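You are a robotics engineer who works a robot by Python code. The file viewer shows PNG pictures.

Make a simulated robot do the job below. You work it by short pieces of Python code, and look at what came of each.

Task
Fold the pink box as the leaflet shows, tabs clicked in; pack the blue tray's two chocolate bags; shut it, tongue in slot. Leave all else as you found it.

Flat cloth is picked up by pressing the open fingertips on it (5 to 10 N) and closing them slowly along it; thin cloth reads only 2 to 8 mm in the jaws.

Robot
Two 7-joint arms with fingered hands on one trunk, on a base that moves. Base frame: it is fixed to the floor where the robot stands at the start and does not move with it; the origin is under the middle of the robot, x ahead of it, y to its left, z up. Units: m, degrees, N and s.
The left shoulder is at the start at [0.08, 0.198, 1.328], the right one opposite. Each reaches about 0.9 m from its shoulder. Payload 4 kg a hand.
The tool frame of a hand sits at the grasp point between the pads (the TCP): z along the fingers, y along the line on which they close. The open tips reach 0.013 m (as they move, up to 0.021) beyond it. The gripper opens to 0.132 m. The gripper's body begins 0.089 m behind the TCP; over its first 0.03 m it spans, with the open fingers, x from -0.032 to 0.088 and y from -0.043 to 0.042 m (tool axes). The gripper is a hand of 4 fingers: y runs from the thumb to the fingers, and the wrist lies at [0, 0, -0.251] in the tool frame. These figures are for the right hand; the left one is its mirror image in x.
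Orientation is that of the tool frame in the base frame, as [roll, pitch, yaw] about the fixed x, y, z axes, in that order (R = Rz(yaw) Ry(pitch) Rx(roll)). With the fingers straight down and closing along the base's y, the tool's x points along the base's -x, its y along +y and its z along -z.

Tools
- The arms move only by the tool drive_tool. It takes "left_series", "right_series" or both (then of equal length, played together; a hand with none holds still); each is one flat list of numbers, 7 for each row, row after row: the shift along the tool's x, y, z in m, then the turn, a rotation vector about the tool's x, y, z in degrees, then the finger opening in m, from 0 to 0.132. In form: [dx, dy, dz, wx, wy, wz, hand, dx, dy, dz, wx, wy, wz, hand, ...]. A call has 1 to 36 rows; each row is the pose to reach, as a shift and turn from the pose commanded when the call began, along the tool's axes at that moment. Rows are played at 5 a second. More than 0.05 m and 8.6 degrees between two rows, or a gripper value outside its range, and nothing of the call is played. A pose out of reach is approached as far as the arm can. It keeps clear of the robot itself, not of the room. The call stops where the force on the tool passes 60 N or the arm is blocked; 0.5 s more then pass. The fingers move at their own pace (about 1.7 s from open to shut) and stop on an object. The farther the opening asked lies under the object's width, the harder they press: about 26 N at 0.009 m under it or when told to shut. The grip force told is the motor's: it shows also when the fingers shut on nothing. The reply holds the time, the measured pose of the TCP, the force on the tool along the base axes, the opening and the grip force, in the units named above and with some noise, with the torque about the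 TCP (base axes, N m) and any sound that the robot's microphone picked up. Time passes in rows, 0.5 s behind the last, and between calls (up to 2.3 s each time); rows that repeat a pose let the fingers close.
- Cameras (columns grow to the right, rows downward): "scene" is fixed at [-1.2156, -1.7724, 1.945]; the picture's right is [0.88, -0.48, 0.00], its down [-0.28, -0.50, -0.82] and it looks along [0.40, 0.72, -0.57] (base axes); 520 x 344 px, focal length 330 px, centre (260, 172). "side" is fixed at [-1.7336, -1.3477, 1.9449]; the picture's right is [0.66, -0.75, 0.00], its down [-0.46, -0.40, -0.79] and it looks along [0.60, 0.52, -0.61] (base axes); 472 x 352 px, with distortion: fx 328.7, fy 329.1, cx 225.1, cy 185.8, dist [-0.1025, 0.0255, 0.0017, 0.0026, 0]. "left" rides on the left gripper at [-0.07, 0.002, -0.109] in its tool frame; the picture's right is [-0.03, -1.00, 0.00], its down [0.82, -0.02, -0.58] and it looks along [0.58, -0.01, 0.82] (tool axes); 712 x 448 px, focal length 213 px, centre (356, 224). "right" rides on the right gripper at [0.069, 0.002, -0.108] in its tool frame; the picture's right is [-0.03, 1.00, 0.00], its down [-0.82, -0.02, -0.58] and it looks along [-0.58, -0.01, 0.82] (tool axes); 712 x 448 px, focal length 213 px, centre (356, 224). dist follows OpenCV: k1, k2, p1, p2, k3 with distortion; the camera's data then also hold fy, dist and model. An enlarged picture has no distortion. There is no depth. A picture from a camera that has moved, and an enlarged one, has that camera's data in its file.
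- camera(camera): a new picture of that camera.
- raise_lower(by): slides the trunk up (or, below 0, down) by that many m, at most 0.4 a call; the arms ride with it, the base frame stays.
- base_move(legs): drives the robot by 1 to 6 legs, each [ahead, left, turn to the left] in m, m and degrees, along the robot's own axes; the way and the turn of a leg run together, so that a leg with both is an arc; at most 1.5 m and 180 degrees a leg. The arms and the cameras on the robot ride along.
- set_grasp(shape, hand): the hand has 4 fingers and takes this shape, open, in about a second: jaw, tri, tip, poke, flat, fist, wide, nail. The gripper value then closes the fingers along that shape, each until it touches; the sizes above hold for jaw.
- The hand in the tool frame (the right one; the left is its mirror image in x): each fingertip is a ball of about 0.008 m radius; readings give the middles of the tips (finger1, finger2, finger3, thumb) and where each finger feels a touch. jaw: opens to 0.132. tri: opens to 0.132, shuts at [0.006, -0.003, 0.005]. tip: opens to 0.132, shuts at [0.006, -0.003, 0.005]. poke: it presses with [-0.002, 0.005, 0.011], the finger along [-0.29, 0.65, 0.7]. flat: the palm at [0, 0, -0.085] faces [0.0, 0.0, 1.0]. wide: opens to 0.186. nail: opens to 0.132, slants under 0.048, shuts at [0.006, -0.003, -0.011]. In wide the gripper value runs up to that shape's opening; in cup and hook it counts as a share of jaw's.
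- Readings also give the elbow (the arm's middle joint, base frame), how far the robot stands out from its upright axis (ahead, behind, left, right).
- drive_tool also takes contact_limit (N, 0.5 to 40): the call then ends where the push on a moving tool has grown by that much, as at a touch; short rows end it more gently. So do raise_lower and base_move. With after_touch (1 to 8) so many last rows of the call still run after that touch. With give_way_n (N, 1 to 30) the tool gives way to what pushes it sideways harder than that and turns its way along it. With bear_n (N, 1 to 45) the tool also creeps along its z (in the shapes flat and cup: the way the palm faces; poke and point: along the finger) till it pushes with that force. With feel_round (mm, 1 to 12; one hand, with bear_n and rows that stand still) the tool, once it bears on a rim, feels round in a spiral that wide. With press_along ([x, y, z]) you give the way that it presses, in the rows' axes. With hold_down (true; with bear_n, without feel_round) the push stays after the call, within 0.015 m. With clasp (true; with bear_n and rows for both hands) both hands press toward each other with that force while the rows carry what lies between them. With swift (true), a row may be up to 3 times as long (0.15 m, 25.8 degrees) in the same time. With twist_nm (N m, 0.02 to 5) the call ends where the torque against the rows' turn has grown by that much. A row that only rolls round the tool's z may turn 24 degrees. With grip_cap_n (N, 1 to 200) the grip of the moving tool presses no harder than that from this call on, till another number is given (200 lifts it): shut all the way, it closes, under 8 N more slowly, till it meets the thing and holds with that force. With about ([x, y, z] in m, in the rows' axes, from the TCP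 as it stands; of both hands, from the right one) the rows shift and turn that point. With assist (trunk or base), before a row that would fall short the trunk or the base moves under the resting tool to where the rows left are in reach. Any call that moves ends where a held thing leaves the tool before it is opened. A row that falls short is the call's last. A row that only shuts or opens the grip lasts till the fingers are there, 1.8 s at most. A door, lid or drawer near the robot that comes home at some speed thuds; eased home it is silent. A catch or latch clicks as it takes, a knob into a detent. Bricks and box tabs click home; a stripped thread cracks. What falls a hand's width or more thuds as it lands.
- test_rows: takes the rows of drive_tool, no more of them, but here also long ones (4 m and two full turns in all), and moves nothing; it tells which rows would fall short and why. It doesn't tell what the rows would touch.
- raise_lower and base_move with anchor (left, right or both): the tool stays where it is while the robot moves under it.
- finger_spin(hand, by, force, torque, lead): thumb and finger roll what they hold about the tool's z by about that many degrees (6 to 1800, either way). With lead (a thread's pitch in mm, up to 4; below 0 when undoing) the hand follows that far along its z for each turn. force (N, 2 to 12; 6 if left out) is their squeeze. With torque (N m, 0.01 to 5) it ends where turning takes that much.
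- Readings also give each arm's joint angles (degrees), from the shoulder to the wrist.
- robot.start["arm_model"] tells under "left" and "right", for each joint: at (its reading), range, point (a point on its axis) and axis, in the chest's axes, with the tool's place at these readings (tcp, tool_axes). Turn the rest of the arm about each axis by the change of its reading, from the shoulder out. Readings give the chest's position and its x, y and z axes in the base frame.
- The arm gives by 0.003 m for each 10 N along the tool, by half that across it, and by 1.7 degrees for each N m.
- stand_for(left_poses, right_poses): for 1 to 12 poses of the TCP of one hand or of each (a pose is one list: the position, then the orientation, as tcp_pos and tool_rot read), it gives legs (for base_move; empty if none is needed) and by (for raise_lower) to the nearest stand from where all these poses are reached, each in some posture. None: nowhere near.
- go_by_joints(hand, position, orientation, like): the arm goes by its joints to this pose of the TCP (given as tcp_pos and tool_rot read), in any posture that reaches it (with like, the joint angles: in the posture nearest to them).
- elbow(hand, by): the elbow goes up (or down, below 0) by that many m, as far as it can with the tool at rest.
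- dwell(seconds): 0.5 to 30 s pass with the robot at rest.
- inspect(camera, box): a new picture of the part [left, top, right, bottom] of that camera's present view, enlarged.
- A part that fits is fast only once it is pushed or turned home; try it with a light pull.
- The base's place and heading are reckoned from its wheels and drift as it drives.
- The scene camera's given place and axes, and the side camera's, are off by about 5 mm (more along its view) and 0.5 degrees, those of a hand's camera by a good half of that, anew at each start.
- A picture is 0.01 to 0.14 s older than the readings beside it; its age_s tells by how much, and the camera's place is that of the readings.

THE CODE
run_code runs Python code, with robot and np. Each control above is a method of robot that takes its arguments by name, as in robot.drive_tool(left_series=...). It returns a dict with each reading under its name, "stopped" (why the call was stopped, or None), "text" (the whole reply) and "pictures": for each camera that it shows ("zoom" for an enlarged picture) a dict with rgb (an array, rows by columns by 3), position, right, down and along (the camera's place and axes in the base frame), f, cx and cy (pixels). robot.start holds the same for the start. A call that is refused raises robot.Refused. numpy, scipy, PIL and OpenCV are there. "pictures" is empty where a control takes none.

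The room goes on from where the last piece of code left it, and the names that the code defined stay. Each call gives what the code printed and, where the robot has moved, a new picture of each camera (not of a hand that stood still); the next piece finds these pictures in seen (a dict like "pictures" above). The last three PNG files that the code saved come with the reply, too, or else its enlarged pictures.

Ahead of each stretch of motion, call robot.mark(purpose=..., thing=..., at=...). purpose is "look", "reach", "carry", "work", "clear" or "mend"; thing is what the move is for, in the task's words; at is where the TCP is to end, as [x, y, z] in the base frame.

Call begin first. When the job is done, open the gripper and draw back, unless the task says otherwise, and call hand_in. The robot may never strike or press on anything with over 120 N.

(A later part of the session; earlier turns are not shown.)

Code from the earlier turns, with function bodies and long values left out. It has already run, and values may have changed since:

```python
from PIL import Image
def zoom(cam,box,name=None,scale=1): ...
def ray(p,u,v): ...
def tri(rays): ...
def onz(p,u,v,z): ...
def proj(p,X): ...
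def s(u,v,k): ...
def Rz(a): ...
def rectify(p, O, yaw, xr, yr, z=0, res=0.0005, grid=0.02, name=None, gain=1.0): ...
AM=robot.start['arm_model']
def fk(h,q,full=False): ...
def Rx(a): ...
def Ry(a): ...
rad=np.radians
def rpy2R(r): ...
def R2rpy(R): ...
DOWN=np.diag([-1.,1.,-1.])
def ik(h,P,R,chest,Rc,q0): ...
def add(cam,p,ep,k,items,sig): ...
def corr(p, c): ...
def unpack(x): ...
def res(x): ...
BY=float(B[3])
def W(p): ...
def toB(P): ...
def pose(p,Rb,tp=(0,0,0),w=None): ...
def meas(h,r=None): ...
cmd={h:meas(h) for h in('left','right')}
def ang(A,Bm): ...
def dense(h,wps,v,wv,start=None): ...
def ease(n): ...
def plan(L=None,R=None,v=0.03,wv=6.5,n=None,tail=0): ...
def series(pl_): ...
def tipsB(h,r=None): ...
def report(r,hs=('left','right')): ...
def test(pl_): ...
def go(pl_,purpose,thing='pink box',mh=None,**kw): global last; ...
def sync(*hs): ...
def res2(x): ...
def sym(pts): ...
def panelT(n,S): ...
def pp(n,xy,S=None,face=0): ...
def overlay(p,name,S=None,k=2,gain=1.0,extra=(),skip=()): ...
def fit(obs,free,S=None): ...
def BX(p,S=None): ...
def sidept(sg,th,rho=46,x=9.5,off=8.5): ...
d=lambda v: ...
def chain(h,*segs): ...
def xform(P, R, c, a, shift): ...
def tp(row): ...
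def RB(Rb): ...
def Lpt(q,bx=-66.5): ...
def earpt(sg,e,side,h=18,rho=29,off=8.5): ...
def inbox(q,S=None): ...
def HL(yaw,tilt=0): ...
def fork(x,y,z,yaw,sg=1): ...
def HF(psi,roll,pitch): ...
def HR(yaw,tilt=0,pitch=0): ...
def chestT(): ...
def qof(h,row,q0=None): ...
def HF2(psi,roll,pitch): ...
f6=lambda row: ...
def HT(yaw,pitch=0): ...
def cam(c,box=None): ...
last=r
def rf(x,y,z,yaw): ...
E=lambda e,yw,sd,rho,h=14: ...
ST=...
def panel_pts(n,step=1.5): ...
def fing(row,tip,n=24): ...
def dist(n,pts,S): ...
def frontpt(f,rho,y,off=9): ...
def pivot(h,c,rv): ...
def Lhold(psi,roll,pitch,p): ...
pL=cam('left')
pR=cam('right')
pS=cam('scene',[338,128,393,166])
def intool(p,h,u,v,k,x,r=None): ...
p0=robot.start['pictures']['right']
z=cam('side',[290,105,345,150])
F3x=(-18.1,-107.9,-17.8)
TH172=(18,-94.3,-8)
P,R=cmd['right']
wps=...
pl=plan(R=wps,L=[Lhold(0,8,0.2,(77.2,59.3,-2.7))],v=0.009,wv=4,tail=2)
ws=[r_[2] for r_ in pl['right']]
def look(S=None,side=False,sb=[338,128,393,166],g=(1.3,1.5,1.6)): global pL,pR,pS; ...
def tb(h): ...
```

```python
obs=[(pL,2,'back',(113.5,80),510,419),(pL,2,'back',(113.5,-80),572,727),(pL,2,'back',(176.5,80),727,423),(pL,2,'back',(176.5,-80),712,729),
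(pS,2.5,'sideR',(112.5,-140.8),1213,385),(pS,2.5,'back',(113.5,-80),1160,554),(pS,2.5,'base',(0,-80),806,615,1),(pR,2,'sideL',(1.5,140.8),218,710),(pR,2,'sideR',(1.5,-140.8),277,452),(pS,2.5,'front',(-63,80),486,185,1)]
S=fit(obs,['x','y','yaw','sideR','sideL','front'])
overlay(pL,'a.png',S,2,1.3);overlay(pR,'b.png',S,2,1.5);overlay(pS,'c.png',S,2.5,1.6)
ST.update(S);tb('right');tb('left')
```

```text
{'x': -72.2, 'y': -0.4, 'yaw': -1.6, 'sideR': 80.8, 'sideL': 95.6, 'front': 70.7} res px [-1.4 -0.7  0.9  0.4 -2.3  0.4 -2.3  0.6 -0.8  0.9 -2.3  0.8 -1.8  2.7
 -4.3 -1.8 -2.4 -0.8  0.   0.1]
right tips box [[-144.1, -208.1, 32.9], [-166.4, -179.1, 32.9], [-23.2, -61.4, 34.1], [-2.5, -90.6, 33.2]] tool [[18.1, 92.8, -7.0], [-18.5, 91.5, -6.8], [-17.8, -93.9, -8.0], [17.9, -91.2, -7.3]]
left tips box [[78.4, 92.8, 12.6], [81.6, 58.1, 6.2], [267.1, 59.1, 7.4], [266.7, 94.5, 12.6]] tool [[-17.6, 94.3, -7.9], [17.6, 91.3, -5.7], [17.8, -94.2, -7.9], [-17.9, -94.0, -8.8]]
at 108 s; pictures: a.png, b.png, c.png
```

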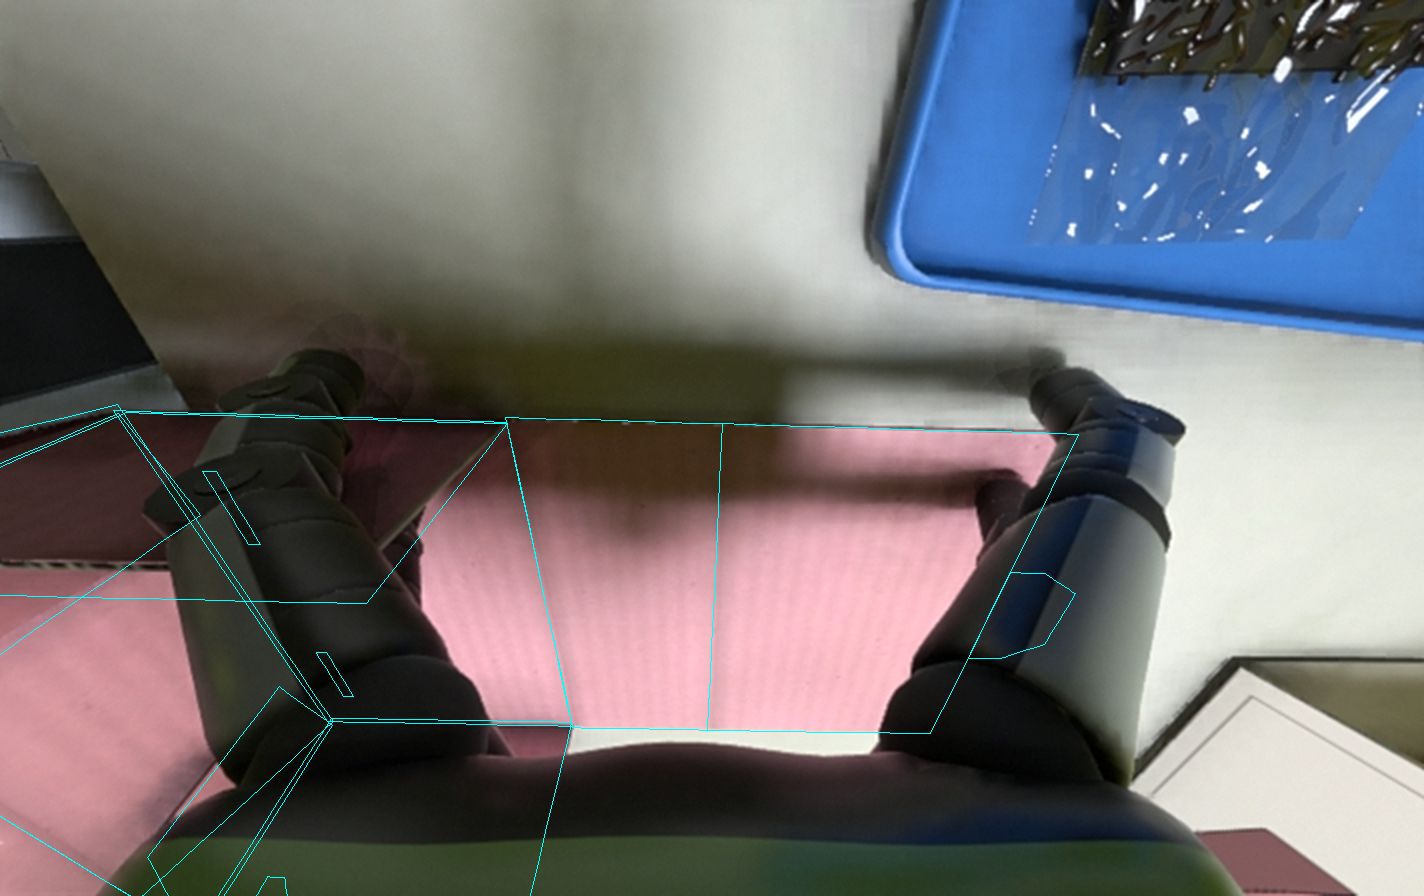

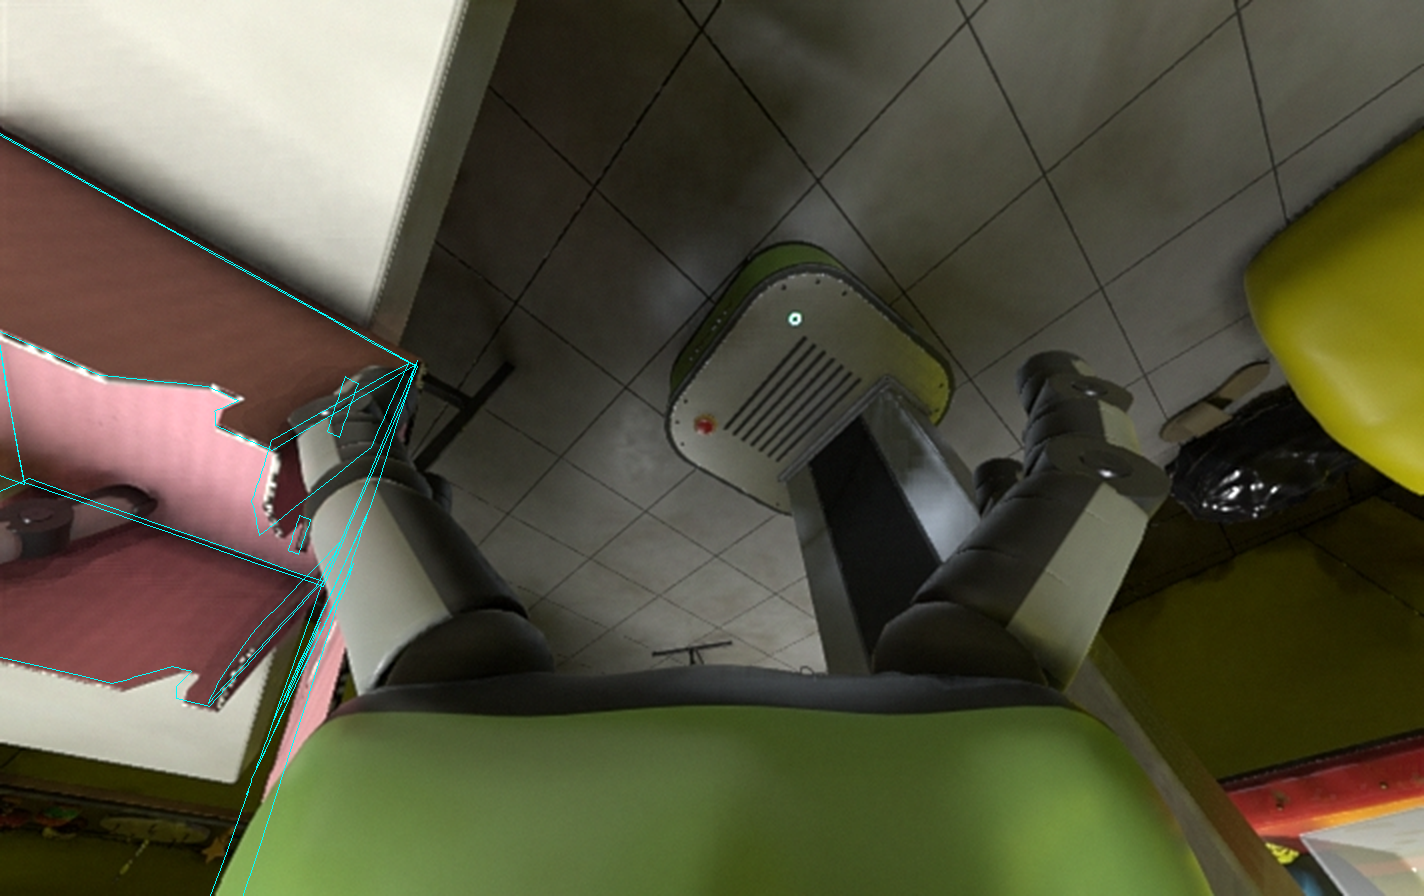

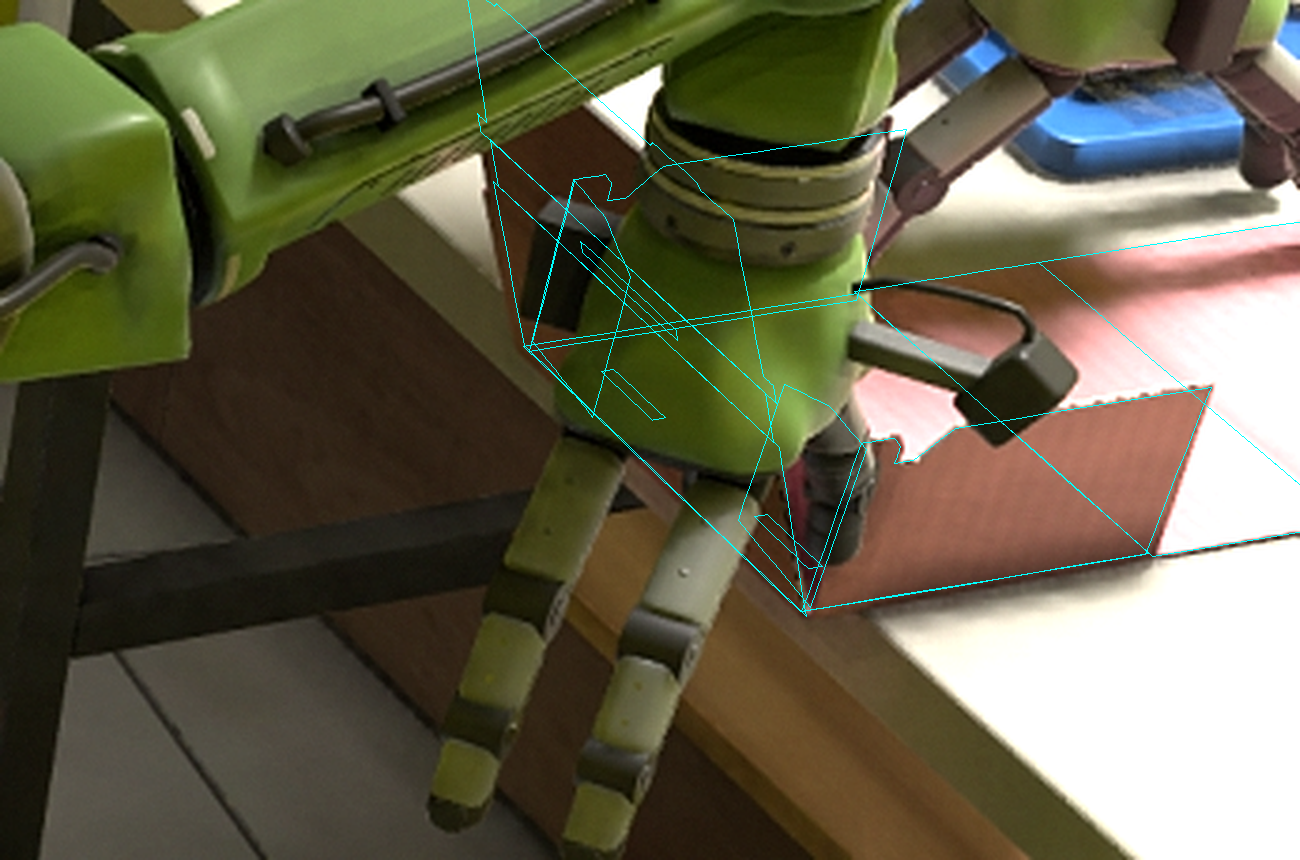

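```python
ST['sideL']=86.6;ST['earR']=82;ST['earL']=80
c=BX((170,58.5,0));Pn,Rn,_=pivot('left',c,np.array([2.0,0,0]))
pl=plan(L=[(Pn+d((0,0,-5.5)),Rn,0.172)],v=0.002,wv=1,tail=2);print(len(pl['left']))
r=go(pl,'work');tb('left');tb('right')
pL=cam('left');ST['sideL']=88.5;overlay(pL,'a.png',ST,2,1.3)
```

```text
5
stopped: None clock 109.9
   left_force: [1.2, 2.2, 13.9]
   left_mean force: [0.79, 2.07, 12.62]
   left_wrist_torque: [-0.22, 0.25, 0.05]
   left_width: 0.1729
   left_finger_force: 0.0
   left_touch: [[-0.0087, 0.0653, -0.059], [0.0195, 0.0946, -0.0021], [0.0199, -0.0938, -0.0021], -]
   left_joint angles: [-21.6, 49.4, 3.2, 25.8, 142.0, 97.6, -8.8]
   right_force: [-1.1, -0.2, 0.2]
   right_mean force: [-1.21, -0.49, 0.08]
   right_wrist_torque: [-0.01, -0.04, -0.03]
   right_width: 0.1717
   right_finger_force: 0.1
   right_touch: [-, -, [-0.0122, -0.0935, -0.0315], [0.0154, -0.1021, -0.0084]]
   right_joint angles: [-4.2, -36.5, 46.4, 94.5, 132.1, 131.7, -81.1]
   left joints allow a turn about the tool's z of: [170.0, -180.0]
left tcpB [103.9  71.8   2.4] err [1.3 0.2 5.1] 0.46 tipsB [[10.0, 90.2, 12.7], [8.9, 55.9, 6.2], [197.7, 50.9, 7.7], [198.2, 86.1, 14.0]]
right tcpB [-159.6 -133.5   27.1] err [ 0.5 -0.6  1.1] 0.14 tipsB [[-222.5, -205.3, 34.8], [-244.8, -177.4, 34.9], [-95.5, -61.0, 36.6], [-73.7, -89.5, 36.6]]
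left tips box [[79.7, 92.8, 12.7], [79.6, 58.5, 6.2], [268.4, 58.8, 7.7], [268.0, 94.0, 14.0]] tool [[-17.6, 94.3, -7.9], [17.3, 94.6, -6.7], [17.8, -94.2, -7.9], [-17.9, -94.0, -8.8]]
right tips box [[-144.4, -209.1, 34.8], [-167.6, -181.8, 34.9], [-21.5, -61.2, 36.6], [1.1, -89.1, 36.6]] tool [[18.0, 93.7, -8.0], [-17.8, 94.2, -7.9], [-17.9, -95.2, -9.2], [18.0, -94.9, -9.4]]
at 110 s; pictures: scene, right, side, a.png
```

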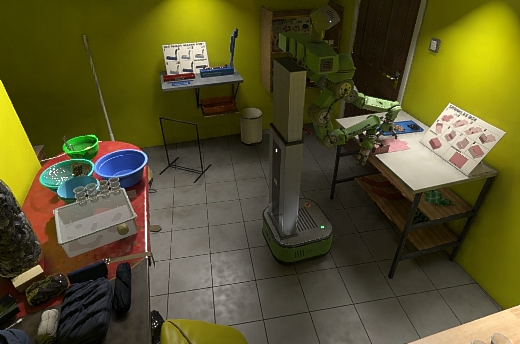

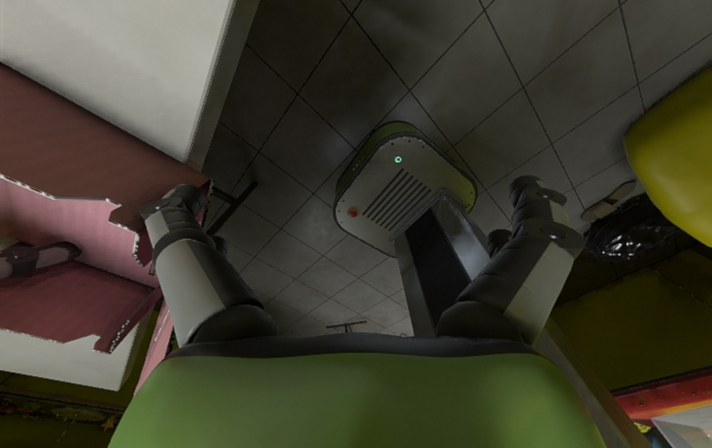

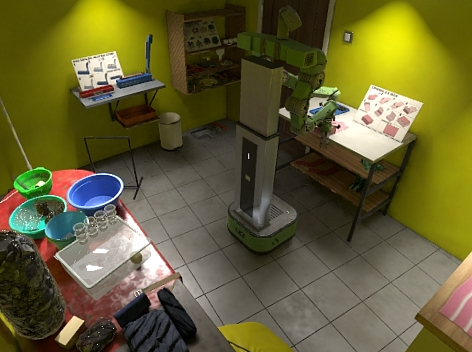

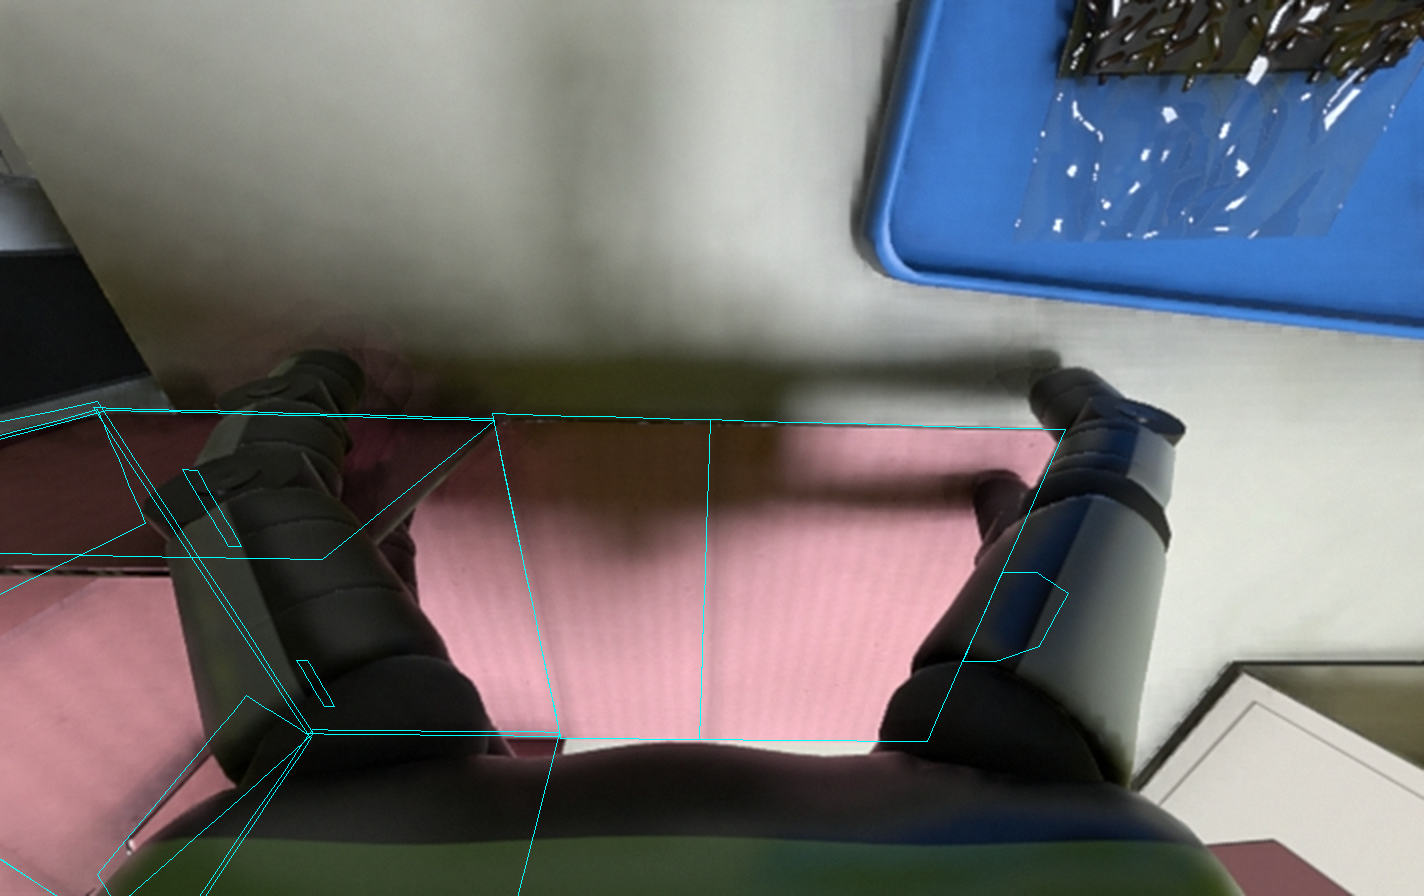

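```python
z=cam('left',[0,180,400,400]);print(z['rgb'].shape)
S=dict(ST);S['y']=-1.3;S['x']=-71.5;S['sideL']=91
overlay(z,'a.png',S,2,1.8)
z2=cam('right',[0,140,240,400]);overlay(z2,'b.png',S,2,1.6)
```

```text
(448, 712, 3)
at 110 s; pictures: a.png, b.png
```

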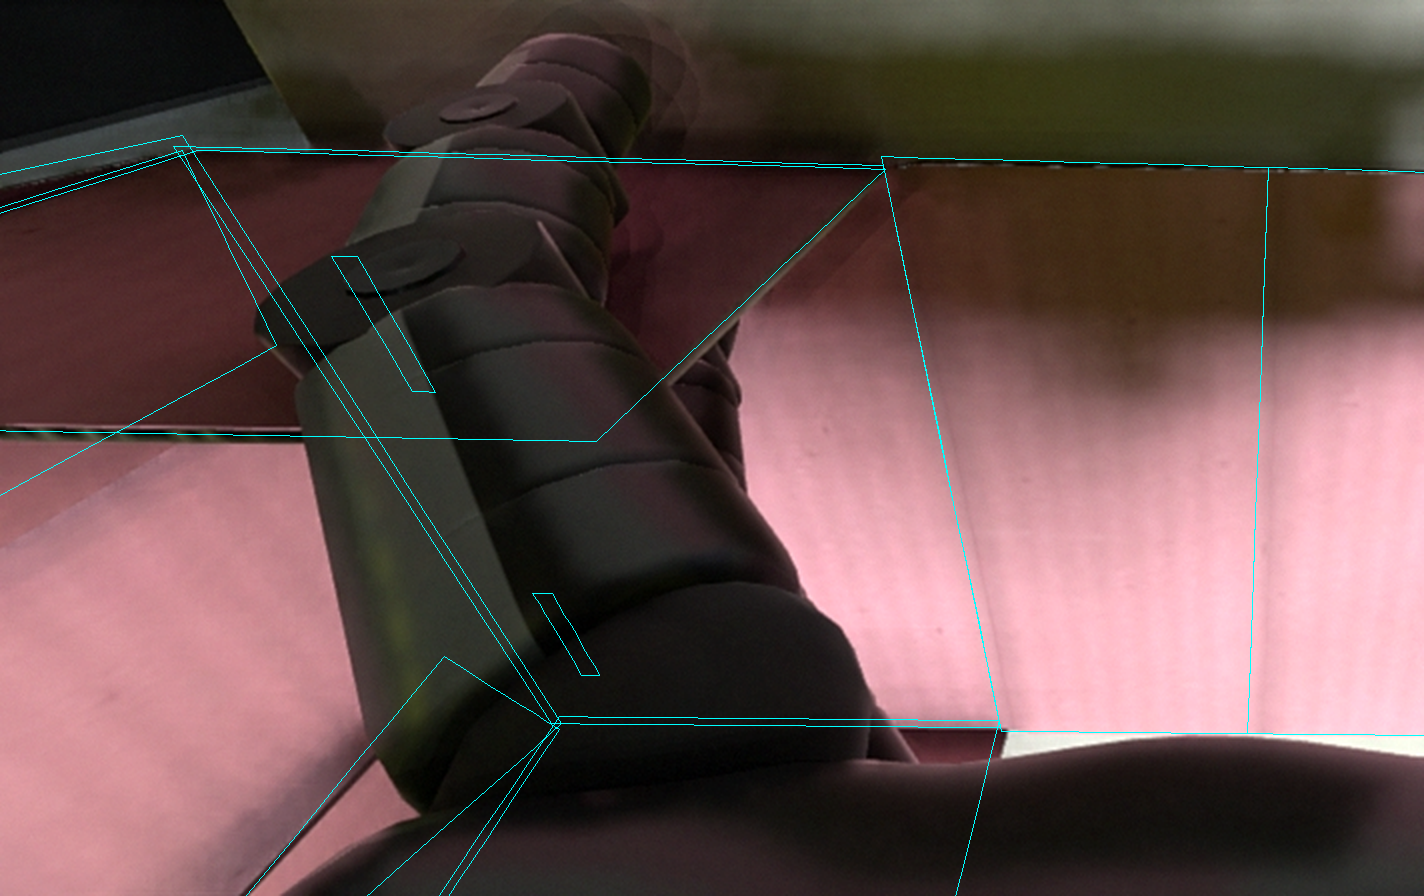

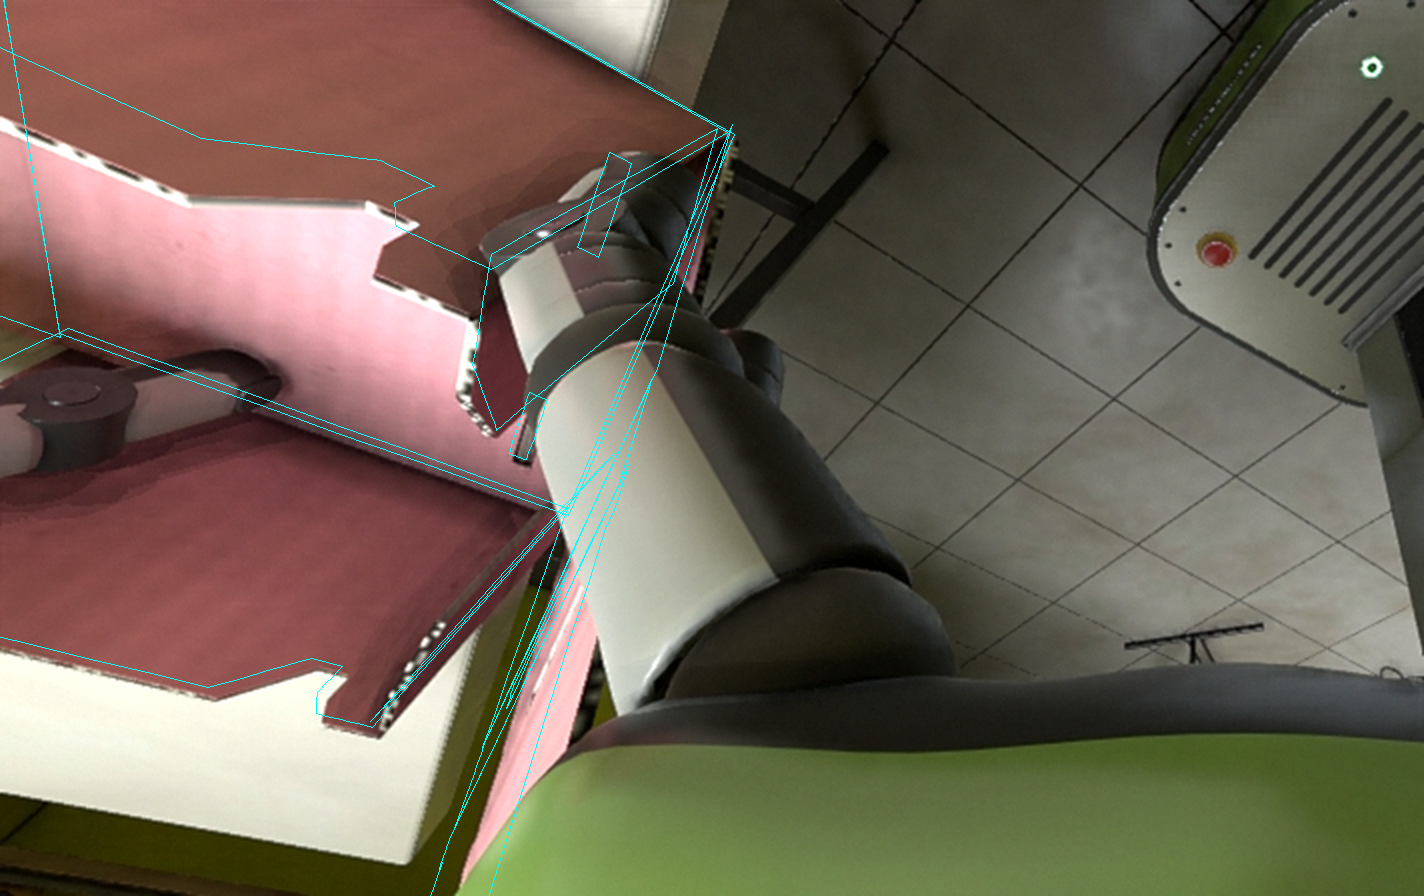

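```python
ST.update(x=-71.5,y=-1.3,sideL=91.5,sideR=81,front=52)
def HT3(yaw,pitch,roll): return RB(Ry(rad(-pitch))@Rx(rad(roll))@Rz(rad(180+yaw))@DOWN)
F3n=(-18,-31,8)
P,R=cmd['right']
w1=(P+d((-8,-30,8)),R,0.172)
w2=pose(BX((-118,-150,72)),HT3(-70,10,10),(0,0,0),0.11)
w3=pose(BX((-135,-68,88)),HT3(-90,20,20),F3n,0.046)
pl=plan(R=[w1,w2,w3],v=0.025,wv=6)
q=None
for row in pl['right']:
    q,e=qof('right',row,q);print(round(row[2],3),np.round(inbox(toB(row[0]))),np.round(q),round(e,2))
for p,o in[((-9,-65,128),(20,20)),((47,-65,77),(20,20)),((42,-53,53),(20,20)),((27,-53,40),(0,20))]:
    q,e=qof('right',pose(BX(p),HT3(-90,*o),F3n),q);print(np.round(q),round(e,2))
print(AM['right']['range'])
```

```text
0.172 [ -87. -147.   28.] [ -2. -37.  47.  94. 132. 132. -84.] 0.0
0.172 [ -91. -164.   33.] [  2. -39.  49.  95. 131. 133. -88.] 0.0
0.16 [ -98. -165.   41.] [  4. -41.  48.  99. 134. 132. -86.] 0.0
0.146 [-103. -162.   51.] [  7. -43.  47. 103. 137. 132. -83.] 0.0
0.132 [-108. -158.   62.] [  8. -45.  46. 108. 140. 131. -79.] 0.0
0.119 [-114. -153.   69.] [ 10. -47.  44. 112. 144. 128. -74.] 0.0
0.105 [-121. -148.   73.] [ 11. -48.  42. 116. 149. 125. -69.] 0.0
0.091 [-129. -139.   75.] [ 12. -50.  39. 120. 154. 122. -64.] 0.0
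0.078 [-139. -126.   77.] [ 12. -52.  36. 123. 159. 117. -58.] 0.0
0.064 [-149. -111.   78.] [ 11. -51.  26. 131. 163. 113. -51.] 0.0
0.052 [-159.  -96.   79.] [  7. -39.   1. 146. 163. 112. -43.] 4.44
0.046 [-165.  -88.   79.] [  2. -41.   2. 146. 163. 109. -35.] 9.43
[  3. -19.  13. 130. 154. 130. -43.] 0.0
[  3. -10.   7. 117. 162. 116. -38.] 0.0
[  0.  -2. -12. 125. 163. 111. -34.] 2.13
[  1.   9. -11. 115. 145. 143. -47.] 0.0
[[-107.0, 107.0], [-66.0, 124.0], [-26.0, 95.0], [2.0, 147.0], [-164.0, 164.0], [-164.0, 164.0], [-172.0, 172.0]]
at 110 s; pictures: none, as the robot has not moved
```

```python
q0=np.array(last['right_joint angles'])
for p in [(-135,-68,88),(-90,-65,100),(-9,-65,128),(47,-65,77),(42,-53,53)]:
    for o in [(0,10),(0,20),(10,10),(10,20),(15,20),(20,20),(20,28)]:
        q,e=qof('right',pose(BX(p),HT3(-90,*o),F3n),q0);print(p,o,np.round(q),round(e,2))
```

```text
(-135, -68, 88) (0, 10) [ -8. -48.  44. 118. 132. 146. -44.] 0.0
(-135, -68, 88) (0, 20) [  5. -49.  43. 117. 145. 143. -51.] 0.0
(-135, -68, 88) (10, 10) [-11. -52.  35. 128. 145. 122. -27.] 0.0
(-135, -68, 88) (10, 20) [  5. -54.  36. 125. 159. 121. -41.] 0.0
(-135, -68, 88) (15, 20) [  6. -47.  17. 137. 163. 115. -40.] 0.0
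(-135, -68, 88) (20, 20) [  2. -41.   2. 146. 163. 109. -35.] 9.43
(-135, -68, 88) (20, 28) [ 19. -30.  -5. 146. 163. 130. -61.] 22.74
(-90, -65, 100) (0, 10) [ -7. -43.  52. 107. 127. 153. -50.] 0.0
(-90, -65, 100) (0, 20) [  3. -42.  48. 109. 140. 150. -54.] 0.0
(-90, -65, 100) (10, 10) [ -9. -45.  40. 121. 140. 132. -35.] 0.0
(-90, -65, 100) (10, 20) [  4. -46.  40. 119. 155. 129. -43.] 0.0
(-90, -65, 100) (15, 20) [  4. -49.  37. 122. 161. 118. -39.] 0.0
(-90, -65, 100) (20, 20) [  4. -36.   8. 140. 163. 114. -38.] 0.0
(-90, -65, 100) (20, 28) [ 13. -21.  -9. 146. 163. 129. -52.] 14.76
(-9, -65, 128) (0, 10) [ -5. -32.  65.  86. 121. 160. -58.] 0.0
(-9, -65, 128) (0, 20) [  3. -30.  58.  90. 133. 159. -60.] 0.0
(-9, -65, 128) (10, 10) [ -6. -32.  49. 105. 132. 144. -46.] 0.0
(-9, -65, 128) (10, 20) [  3. -31.  46. 105. 147. 141. -48.] 0.0
(-9, -65, 128) (15, 20) [  3. -34.  44. 110. 154. 131. -43.] 0.0
(-9, -65, 128) (20, 20) [  3. -37.  41. 113. 159. 120. -39.] 0.0
(-9, -65, 128) (20, 28) [ 11.  -6. -12. 140. 163. 132. -49.] 0.99
(47, -65, 77) (0, 10) [ -4. -14.  44.  82. 132. 146. -49.] 0.0
(47, -65, 77) (0, 20) [  3. -13.  42.  83. 145. 143. -49.] 0.0
(47, -65, 77) (10, 10) [ -4. -20.  41.  93. 143. 129. -38.] 0.0
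(47, -65, 77) (10, 20) [  3. -21.  40.  92. 156. 126. -41.] 0.0
(47, -65, 77) (15, 20) [  3. -24.  39.  95. 161. 118. -38.] 0.0
(47, -65, 77) (20, 20) [  3. -18.  21. 109. 163. 113. -37.] 0.0
(47, -65, 77) (20, 28) [  7.   3. -12. 125. 163. 124. -45.] 16.77
(42, -53, 53) (0, 10) [ -5. -13.  40.  83. 137. 139. -42.] 0.0
(42, -53, 53) (0, 20) [  1. -14.  39.  83. 150. 135. -43.] 0.0
(42, -53, 53) (10, 10) [ -7. -21.  38.  92. 146. 122. -32.] 0.0
(42, -53, 53) (10, 20) [  1. -21.  38.  91. 159. 119. -37.] 0.0
(42, -53, 53) (15, 20) [  1. -23.  33.  97. 163. 112. -34.] 0.0
(42, -53, 53) (20, 20) [  0.  -2. -12. 125. 163. 111. -34.] 2.13
(42, -53, 53) (20, 28) [  3.   1. -12. 123. 163. 119. -40.] 24.24
at 110 s; pictures: none, as the robot has not moved
```

```python
F3n=(-18,-30,8)
P,R=cmd['right']
w1=(P+d((-6,-30,6)),R,0.172)
w2=pose(BX((-112,-150,70)),HT3(-70,3,8),(0,0,0),0.11)
w3=pose(BX((-130,-66,90)),HT3(-90,6,15),F3n,0.044)
pl=plan(R=[w1,w2,w3],v=0.022,wv=5.5,tail=1)
print([round(r_[2],3) for r_ in pl['right']])
r=go(pl,'reach');tb('right');tb('left')
look(sb=[330,118,393,166])
```

```text
[0.172, 0.172, 0.161, 0.147, 0.133, 0.119, 0.105, 0.09, 0.076, 0.062, 0.05, 0.044, 0.044]
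stopped: None clock 113.3
   left_force: [1.3, 2.6, 11.6]
   left_wrist_torque: [-0.15, 0.23, 0.03]
   left_width: 0.1728
   left_finger_force: 0.1
   left_touch: [-, [0.0187, 0.0947, -0.0028], [0.0182, -0.0946, -0.0023], -]
   left_joint angles: [-21.6, 49.0, 4.4, 24.7, 142.1, 97.1, -8.5]
   right_force: [-0.3, 0.0, -0.8]
   right_wrist_torque: [0.02, -0.01, 0.0]
   right_width: 0.0434
   right_finger_force: 0.2
   right_joint angles: [-2.7, -46.8, 32.6, 127.3, 145.8, 133.2, -40.0]
   right joints allow a turn about the tool's z of: [210.0, -140.0]
left tcpB [104.1  71.6   2. ] err [ 1.5 -0.1  4.7] 0.56 tipsB [[10.2, 90.1, 12.2], [8.2, 54.7, 6.8], [197.8, 50.4, 7.4], [198.4, 85.6, 13.8]]
right tcpB [-236.5  -82.7   88.4] err [-2.5 -0.5 -1.5] 0.13 tipsB [[-260.0, -98.8, 75.7], [-261.3, -63.4, 87.0], [-211.1, -64.9, 91.9], [-203.4, -98.9, 81.8]]
right tips box [[-185.7, -102.8, 75.7], [-188.0, -67.4, 87.0], [-137.8, -67.4, 91.9], [-129.1, -101.2, 81.8]] tool [[18.8, 24.3, 5.5], [-18.3, 25.3, 3.6], [-18.1, -25.1, 4.0], [17.4, -32.6, 5.8]]
left tips box [[79.1, 93.6, 12.2], [78.1, 58.2, 6.8], [267.7, 59.2, 7.4], [267.4, 94.4, 13.8]] tool [[-17.6, 94.3, -7.9], [18.2, 95.4, -8.0], [17.8, -94.2, -7.9], [-17.9, -94.0, -8.8]]
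at 113 s; pictures: scene, right, side, a.png, b.png, c.png
```

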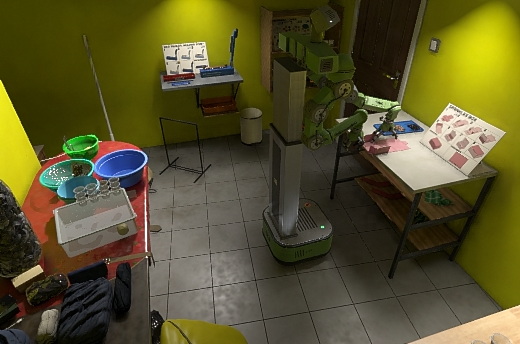

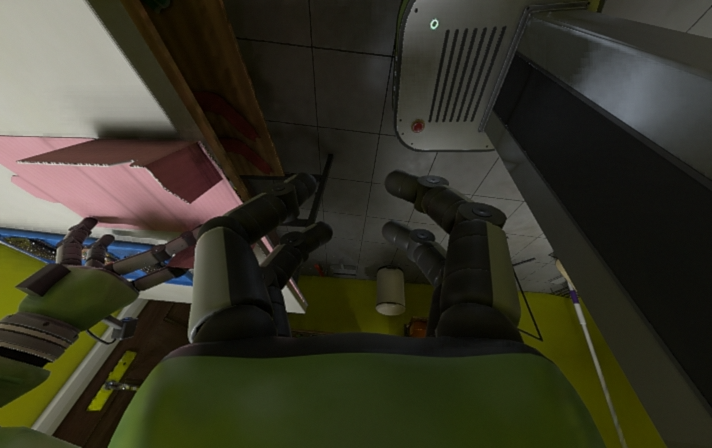

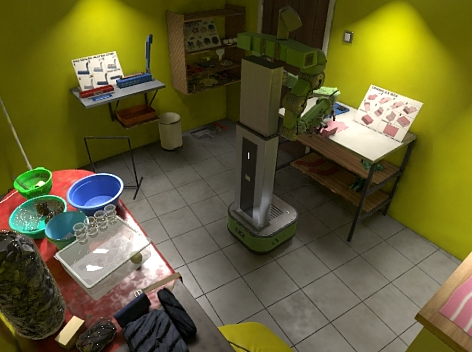

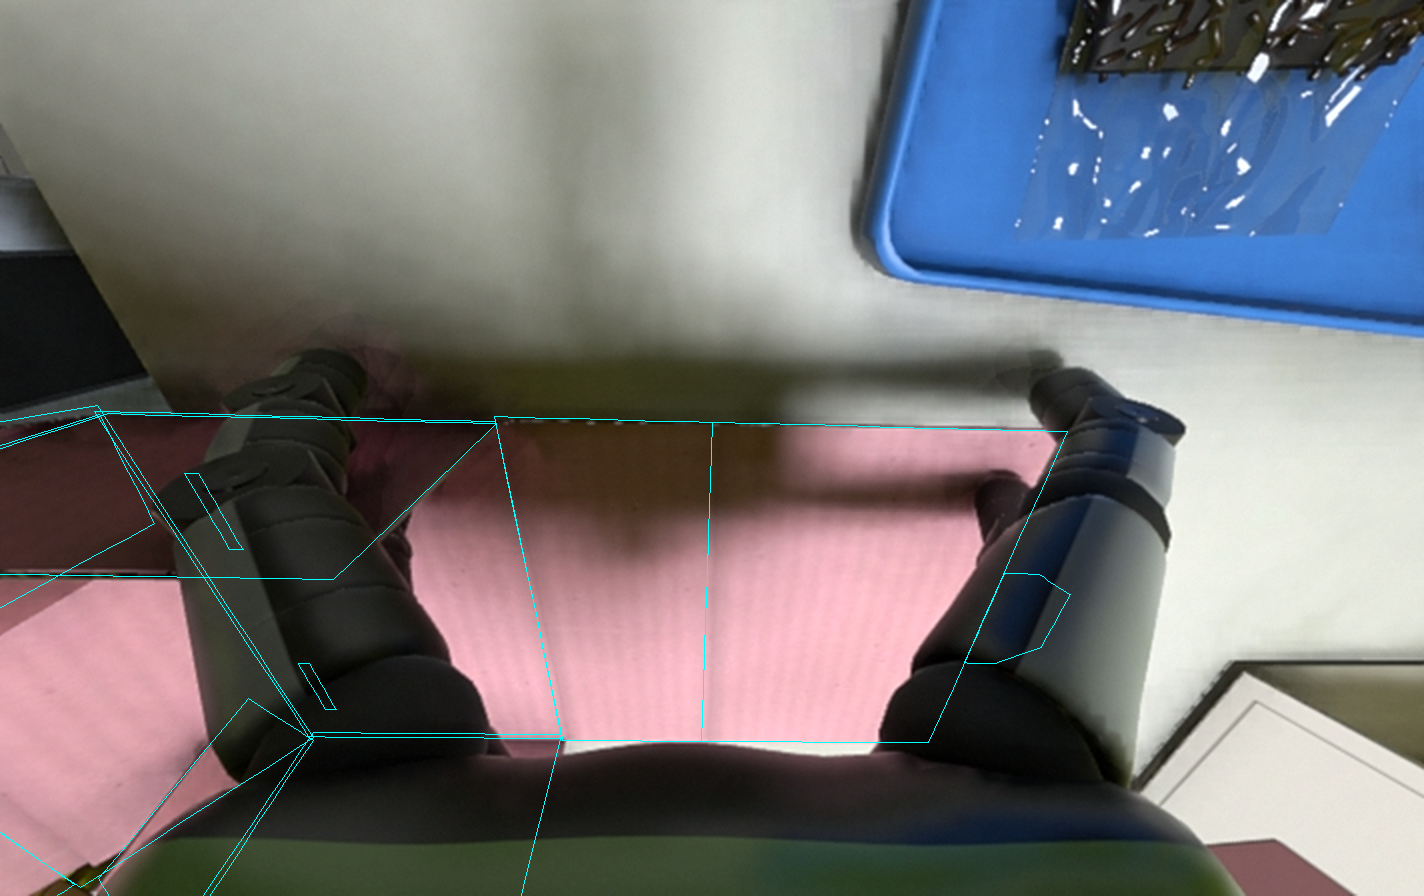

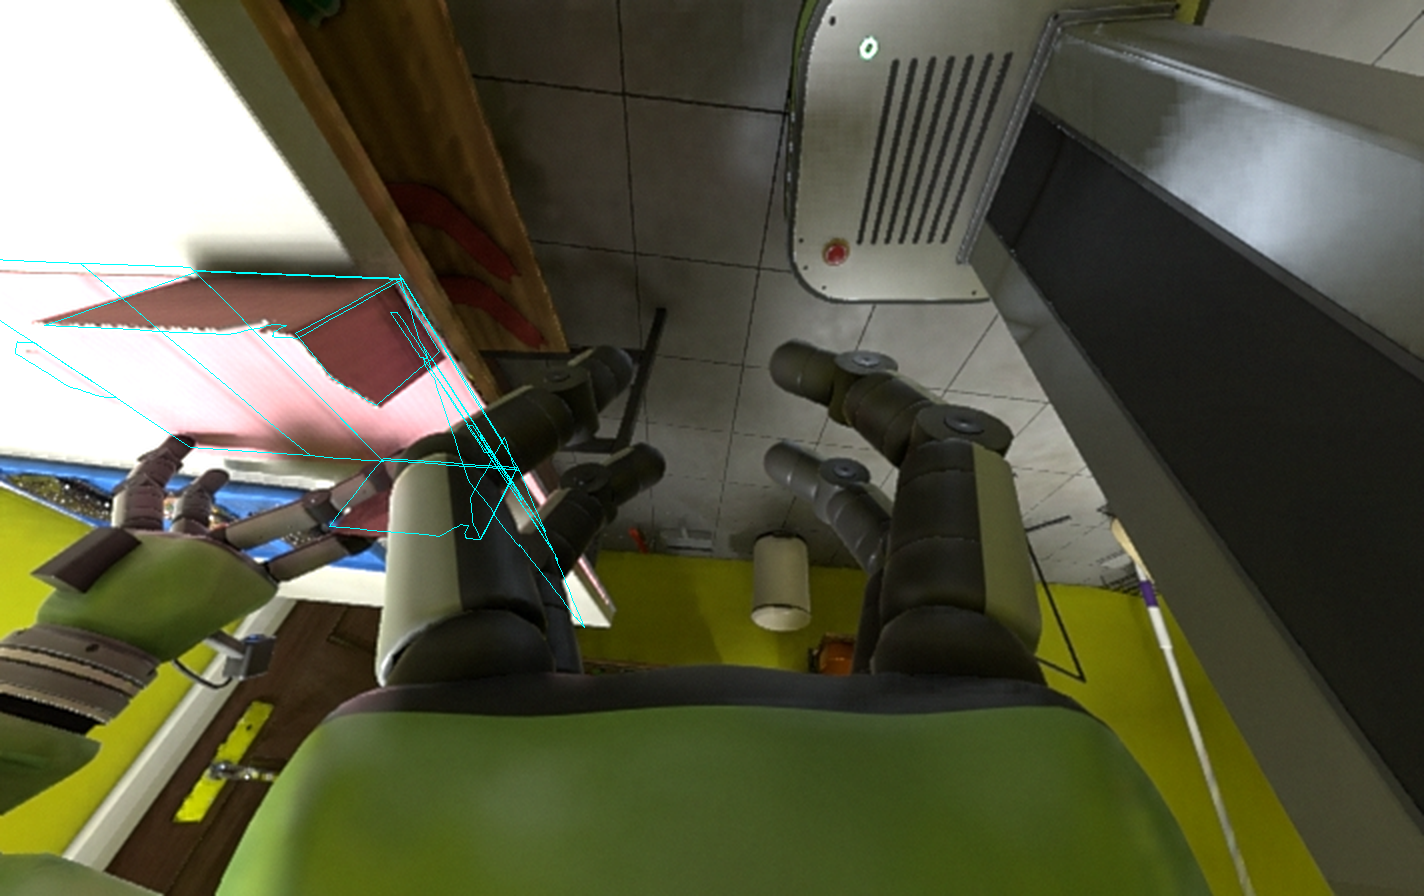

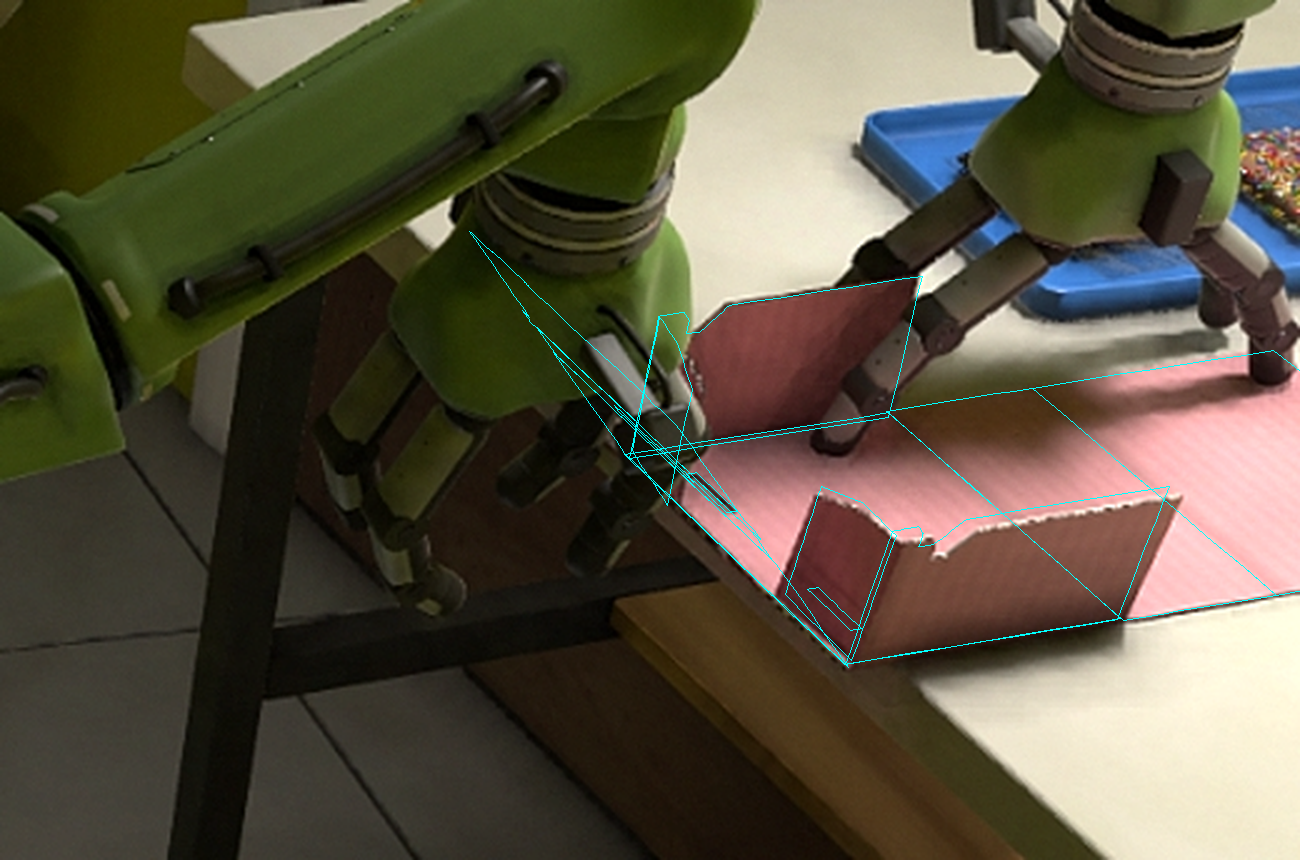

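```python
rr=robot.camera(camera='right');print({k:v for k,v in rr.items() if k in('right_fingertips','right_width','right_tcp_pos')})
for x in (26,27,28):
    print(x,'f1 j3,j2',[intool(pR,'right',u,v,2,x).tolist() for u,v in[(868,361),(962,421)]],'thumb j3',intool(pR,'right',562,377,2,x),'f2 j3',intool(pR,'right',845,469,2,x-36),'f3 j3',intool(pR,'right',585,481,2,x-36))
print('tips',[intool(pR,'right',u,v,2,x).tolist() for u,v,x in[(797,367,18),(607,370,18),(786,464,-18),(643,464,-18)]])
z=cam('right',[160,140,540,370]);Image.fromarray(np.clip(z['rgb']*2.6,0,255).astype('u1')).resize((1424,896),Image.LANCZOS).save('a.png')
S=dict(ST);S['sideR']=76;S['front']=49;S['earR']=78
z=cam('right',[0,100,330,330]);overlay(z,'b.png',S,2,1.2)
z=cam('side',[280,100,345,155]);overlay(z,'c.png',S,2.5,1.6)
```

```text
{}
26 f1 j3,j2 [[26.0, 37.8, -16.5], [26.0, 47.4, -45.0]] thumb j3 [ 26.  -36.5 -22.4] f2 j3 [-10.   38.6 -13.9] f3 j3 [-10.  -39.1 -17.6]
27 f1 j3,j2 [[27.0, 36.9, -18.7], [27.0, 46.3, -46.6]] thumb j3 [ 27.  -35.7 -24.5] f2 j3 [ -9.   38.1 -15.1] f3 j3 [ -9.  -38.6 -18.8]
28 f1 j3,j2 [[28.0, 36.1, -20.9], [28.0, 45.2, -48.1]] thumb j3 [ 28.  -34.9 -26.6] f2 j3 [ -8.   37.6 -16.4] f3 j3 [ -8.  -38.1 -20.1]
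tips [[18.0, 23.4, -1.9], [18.0, -31.3, -1.6], [-18.0, 23.3, -0.6], [-18.0, -25.3, 0.7]]
at 113 s; pictures: a.png, b.png, c.png
```

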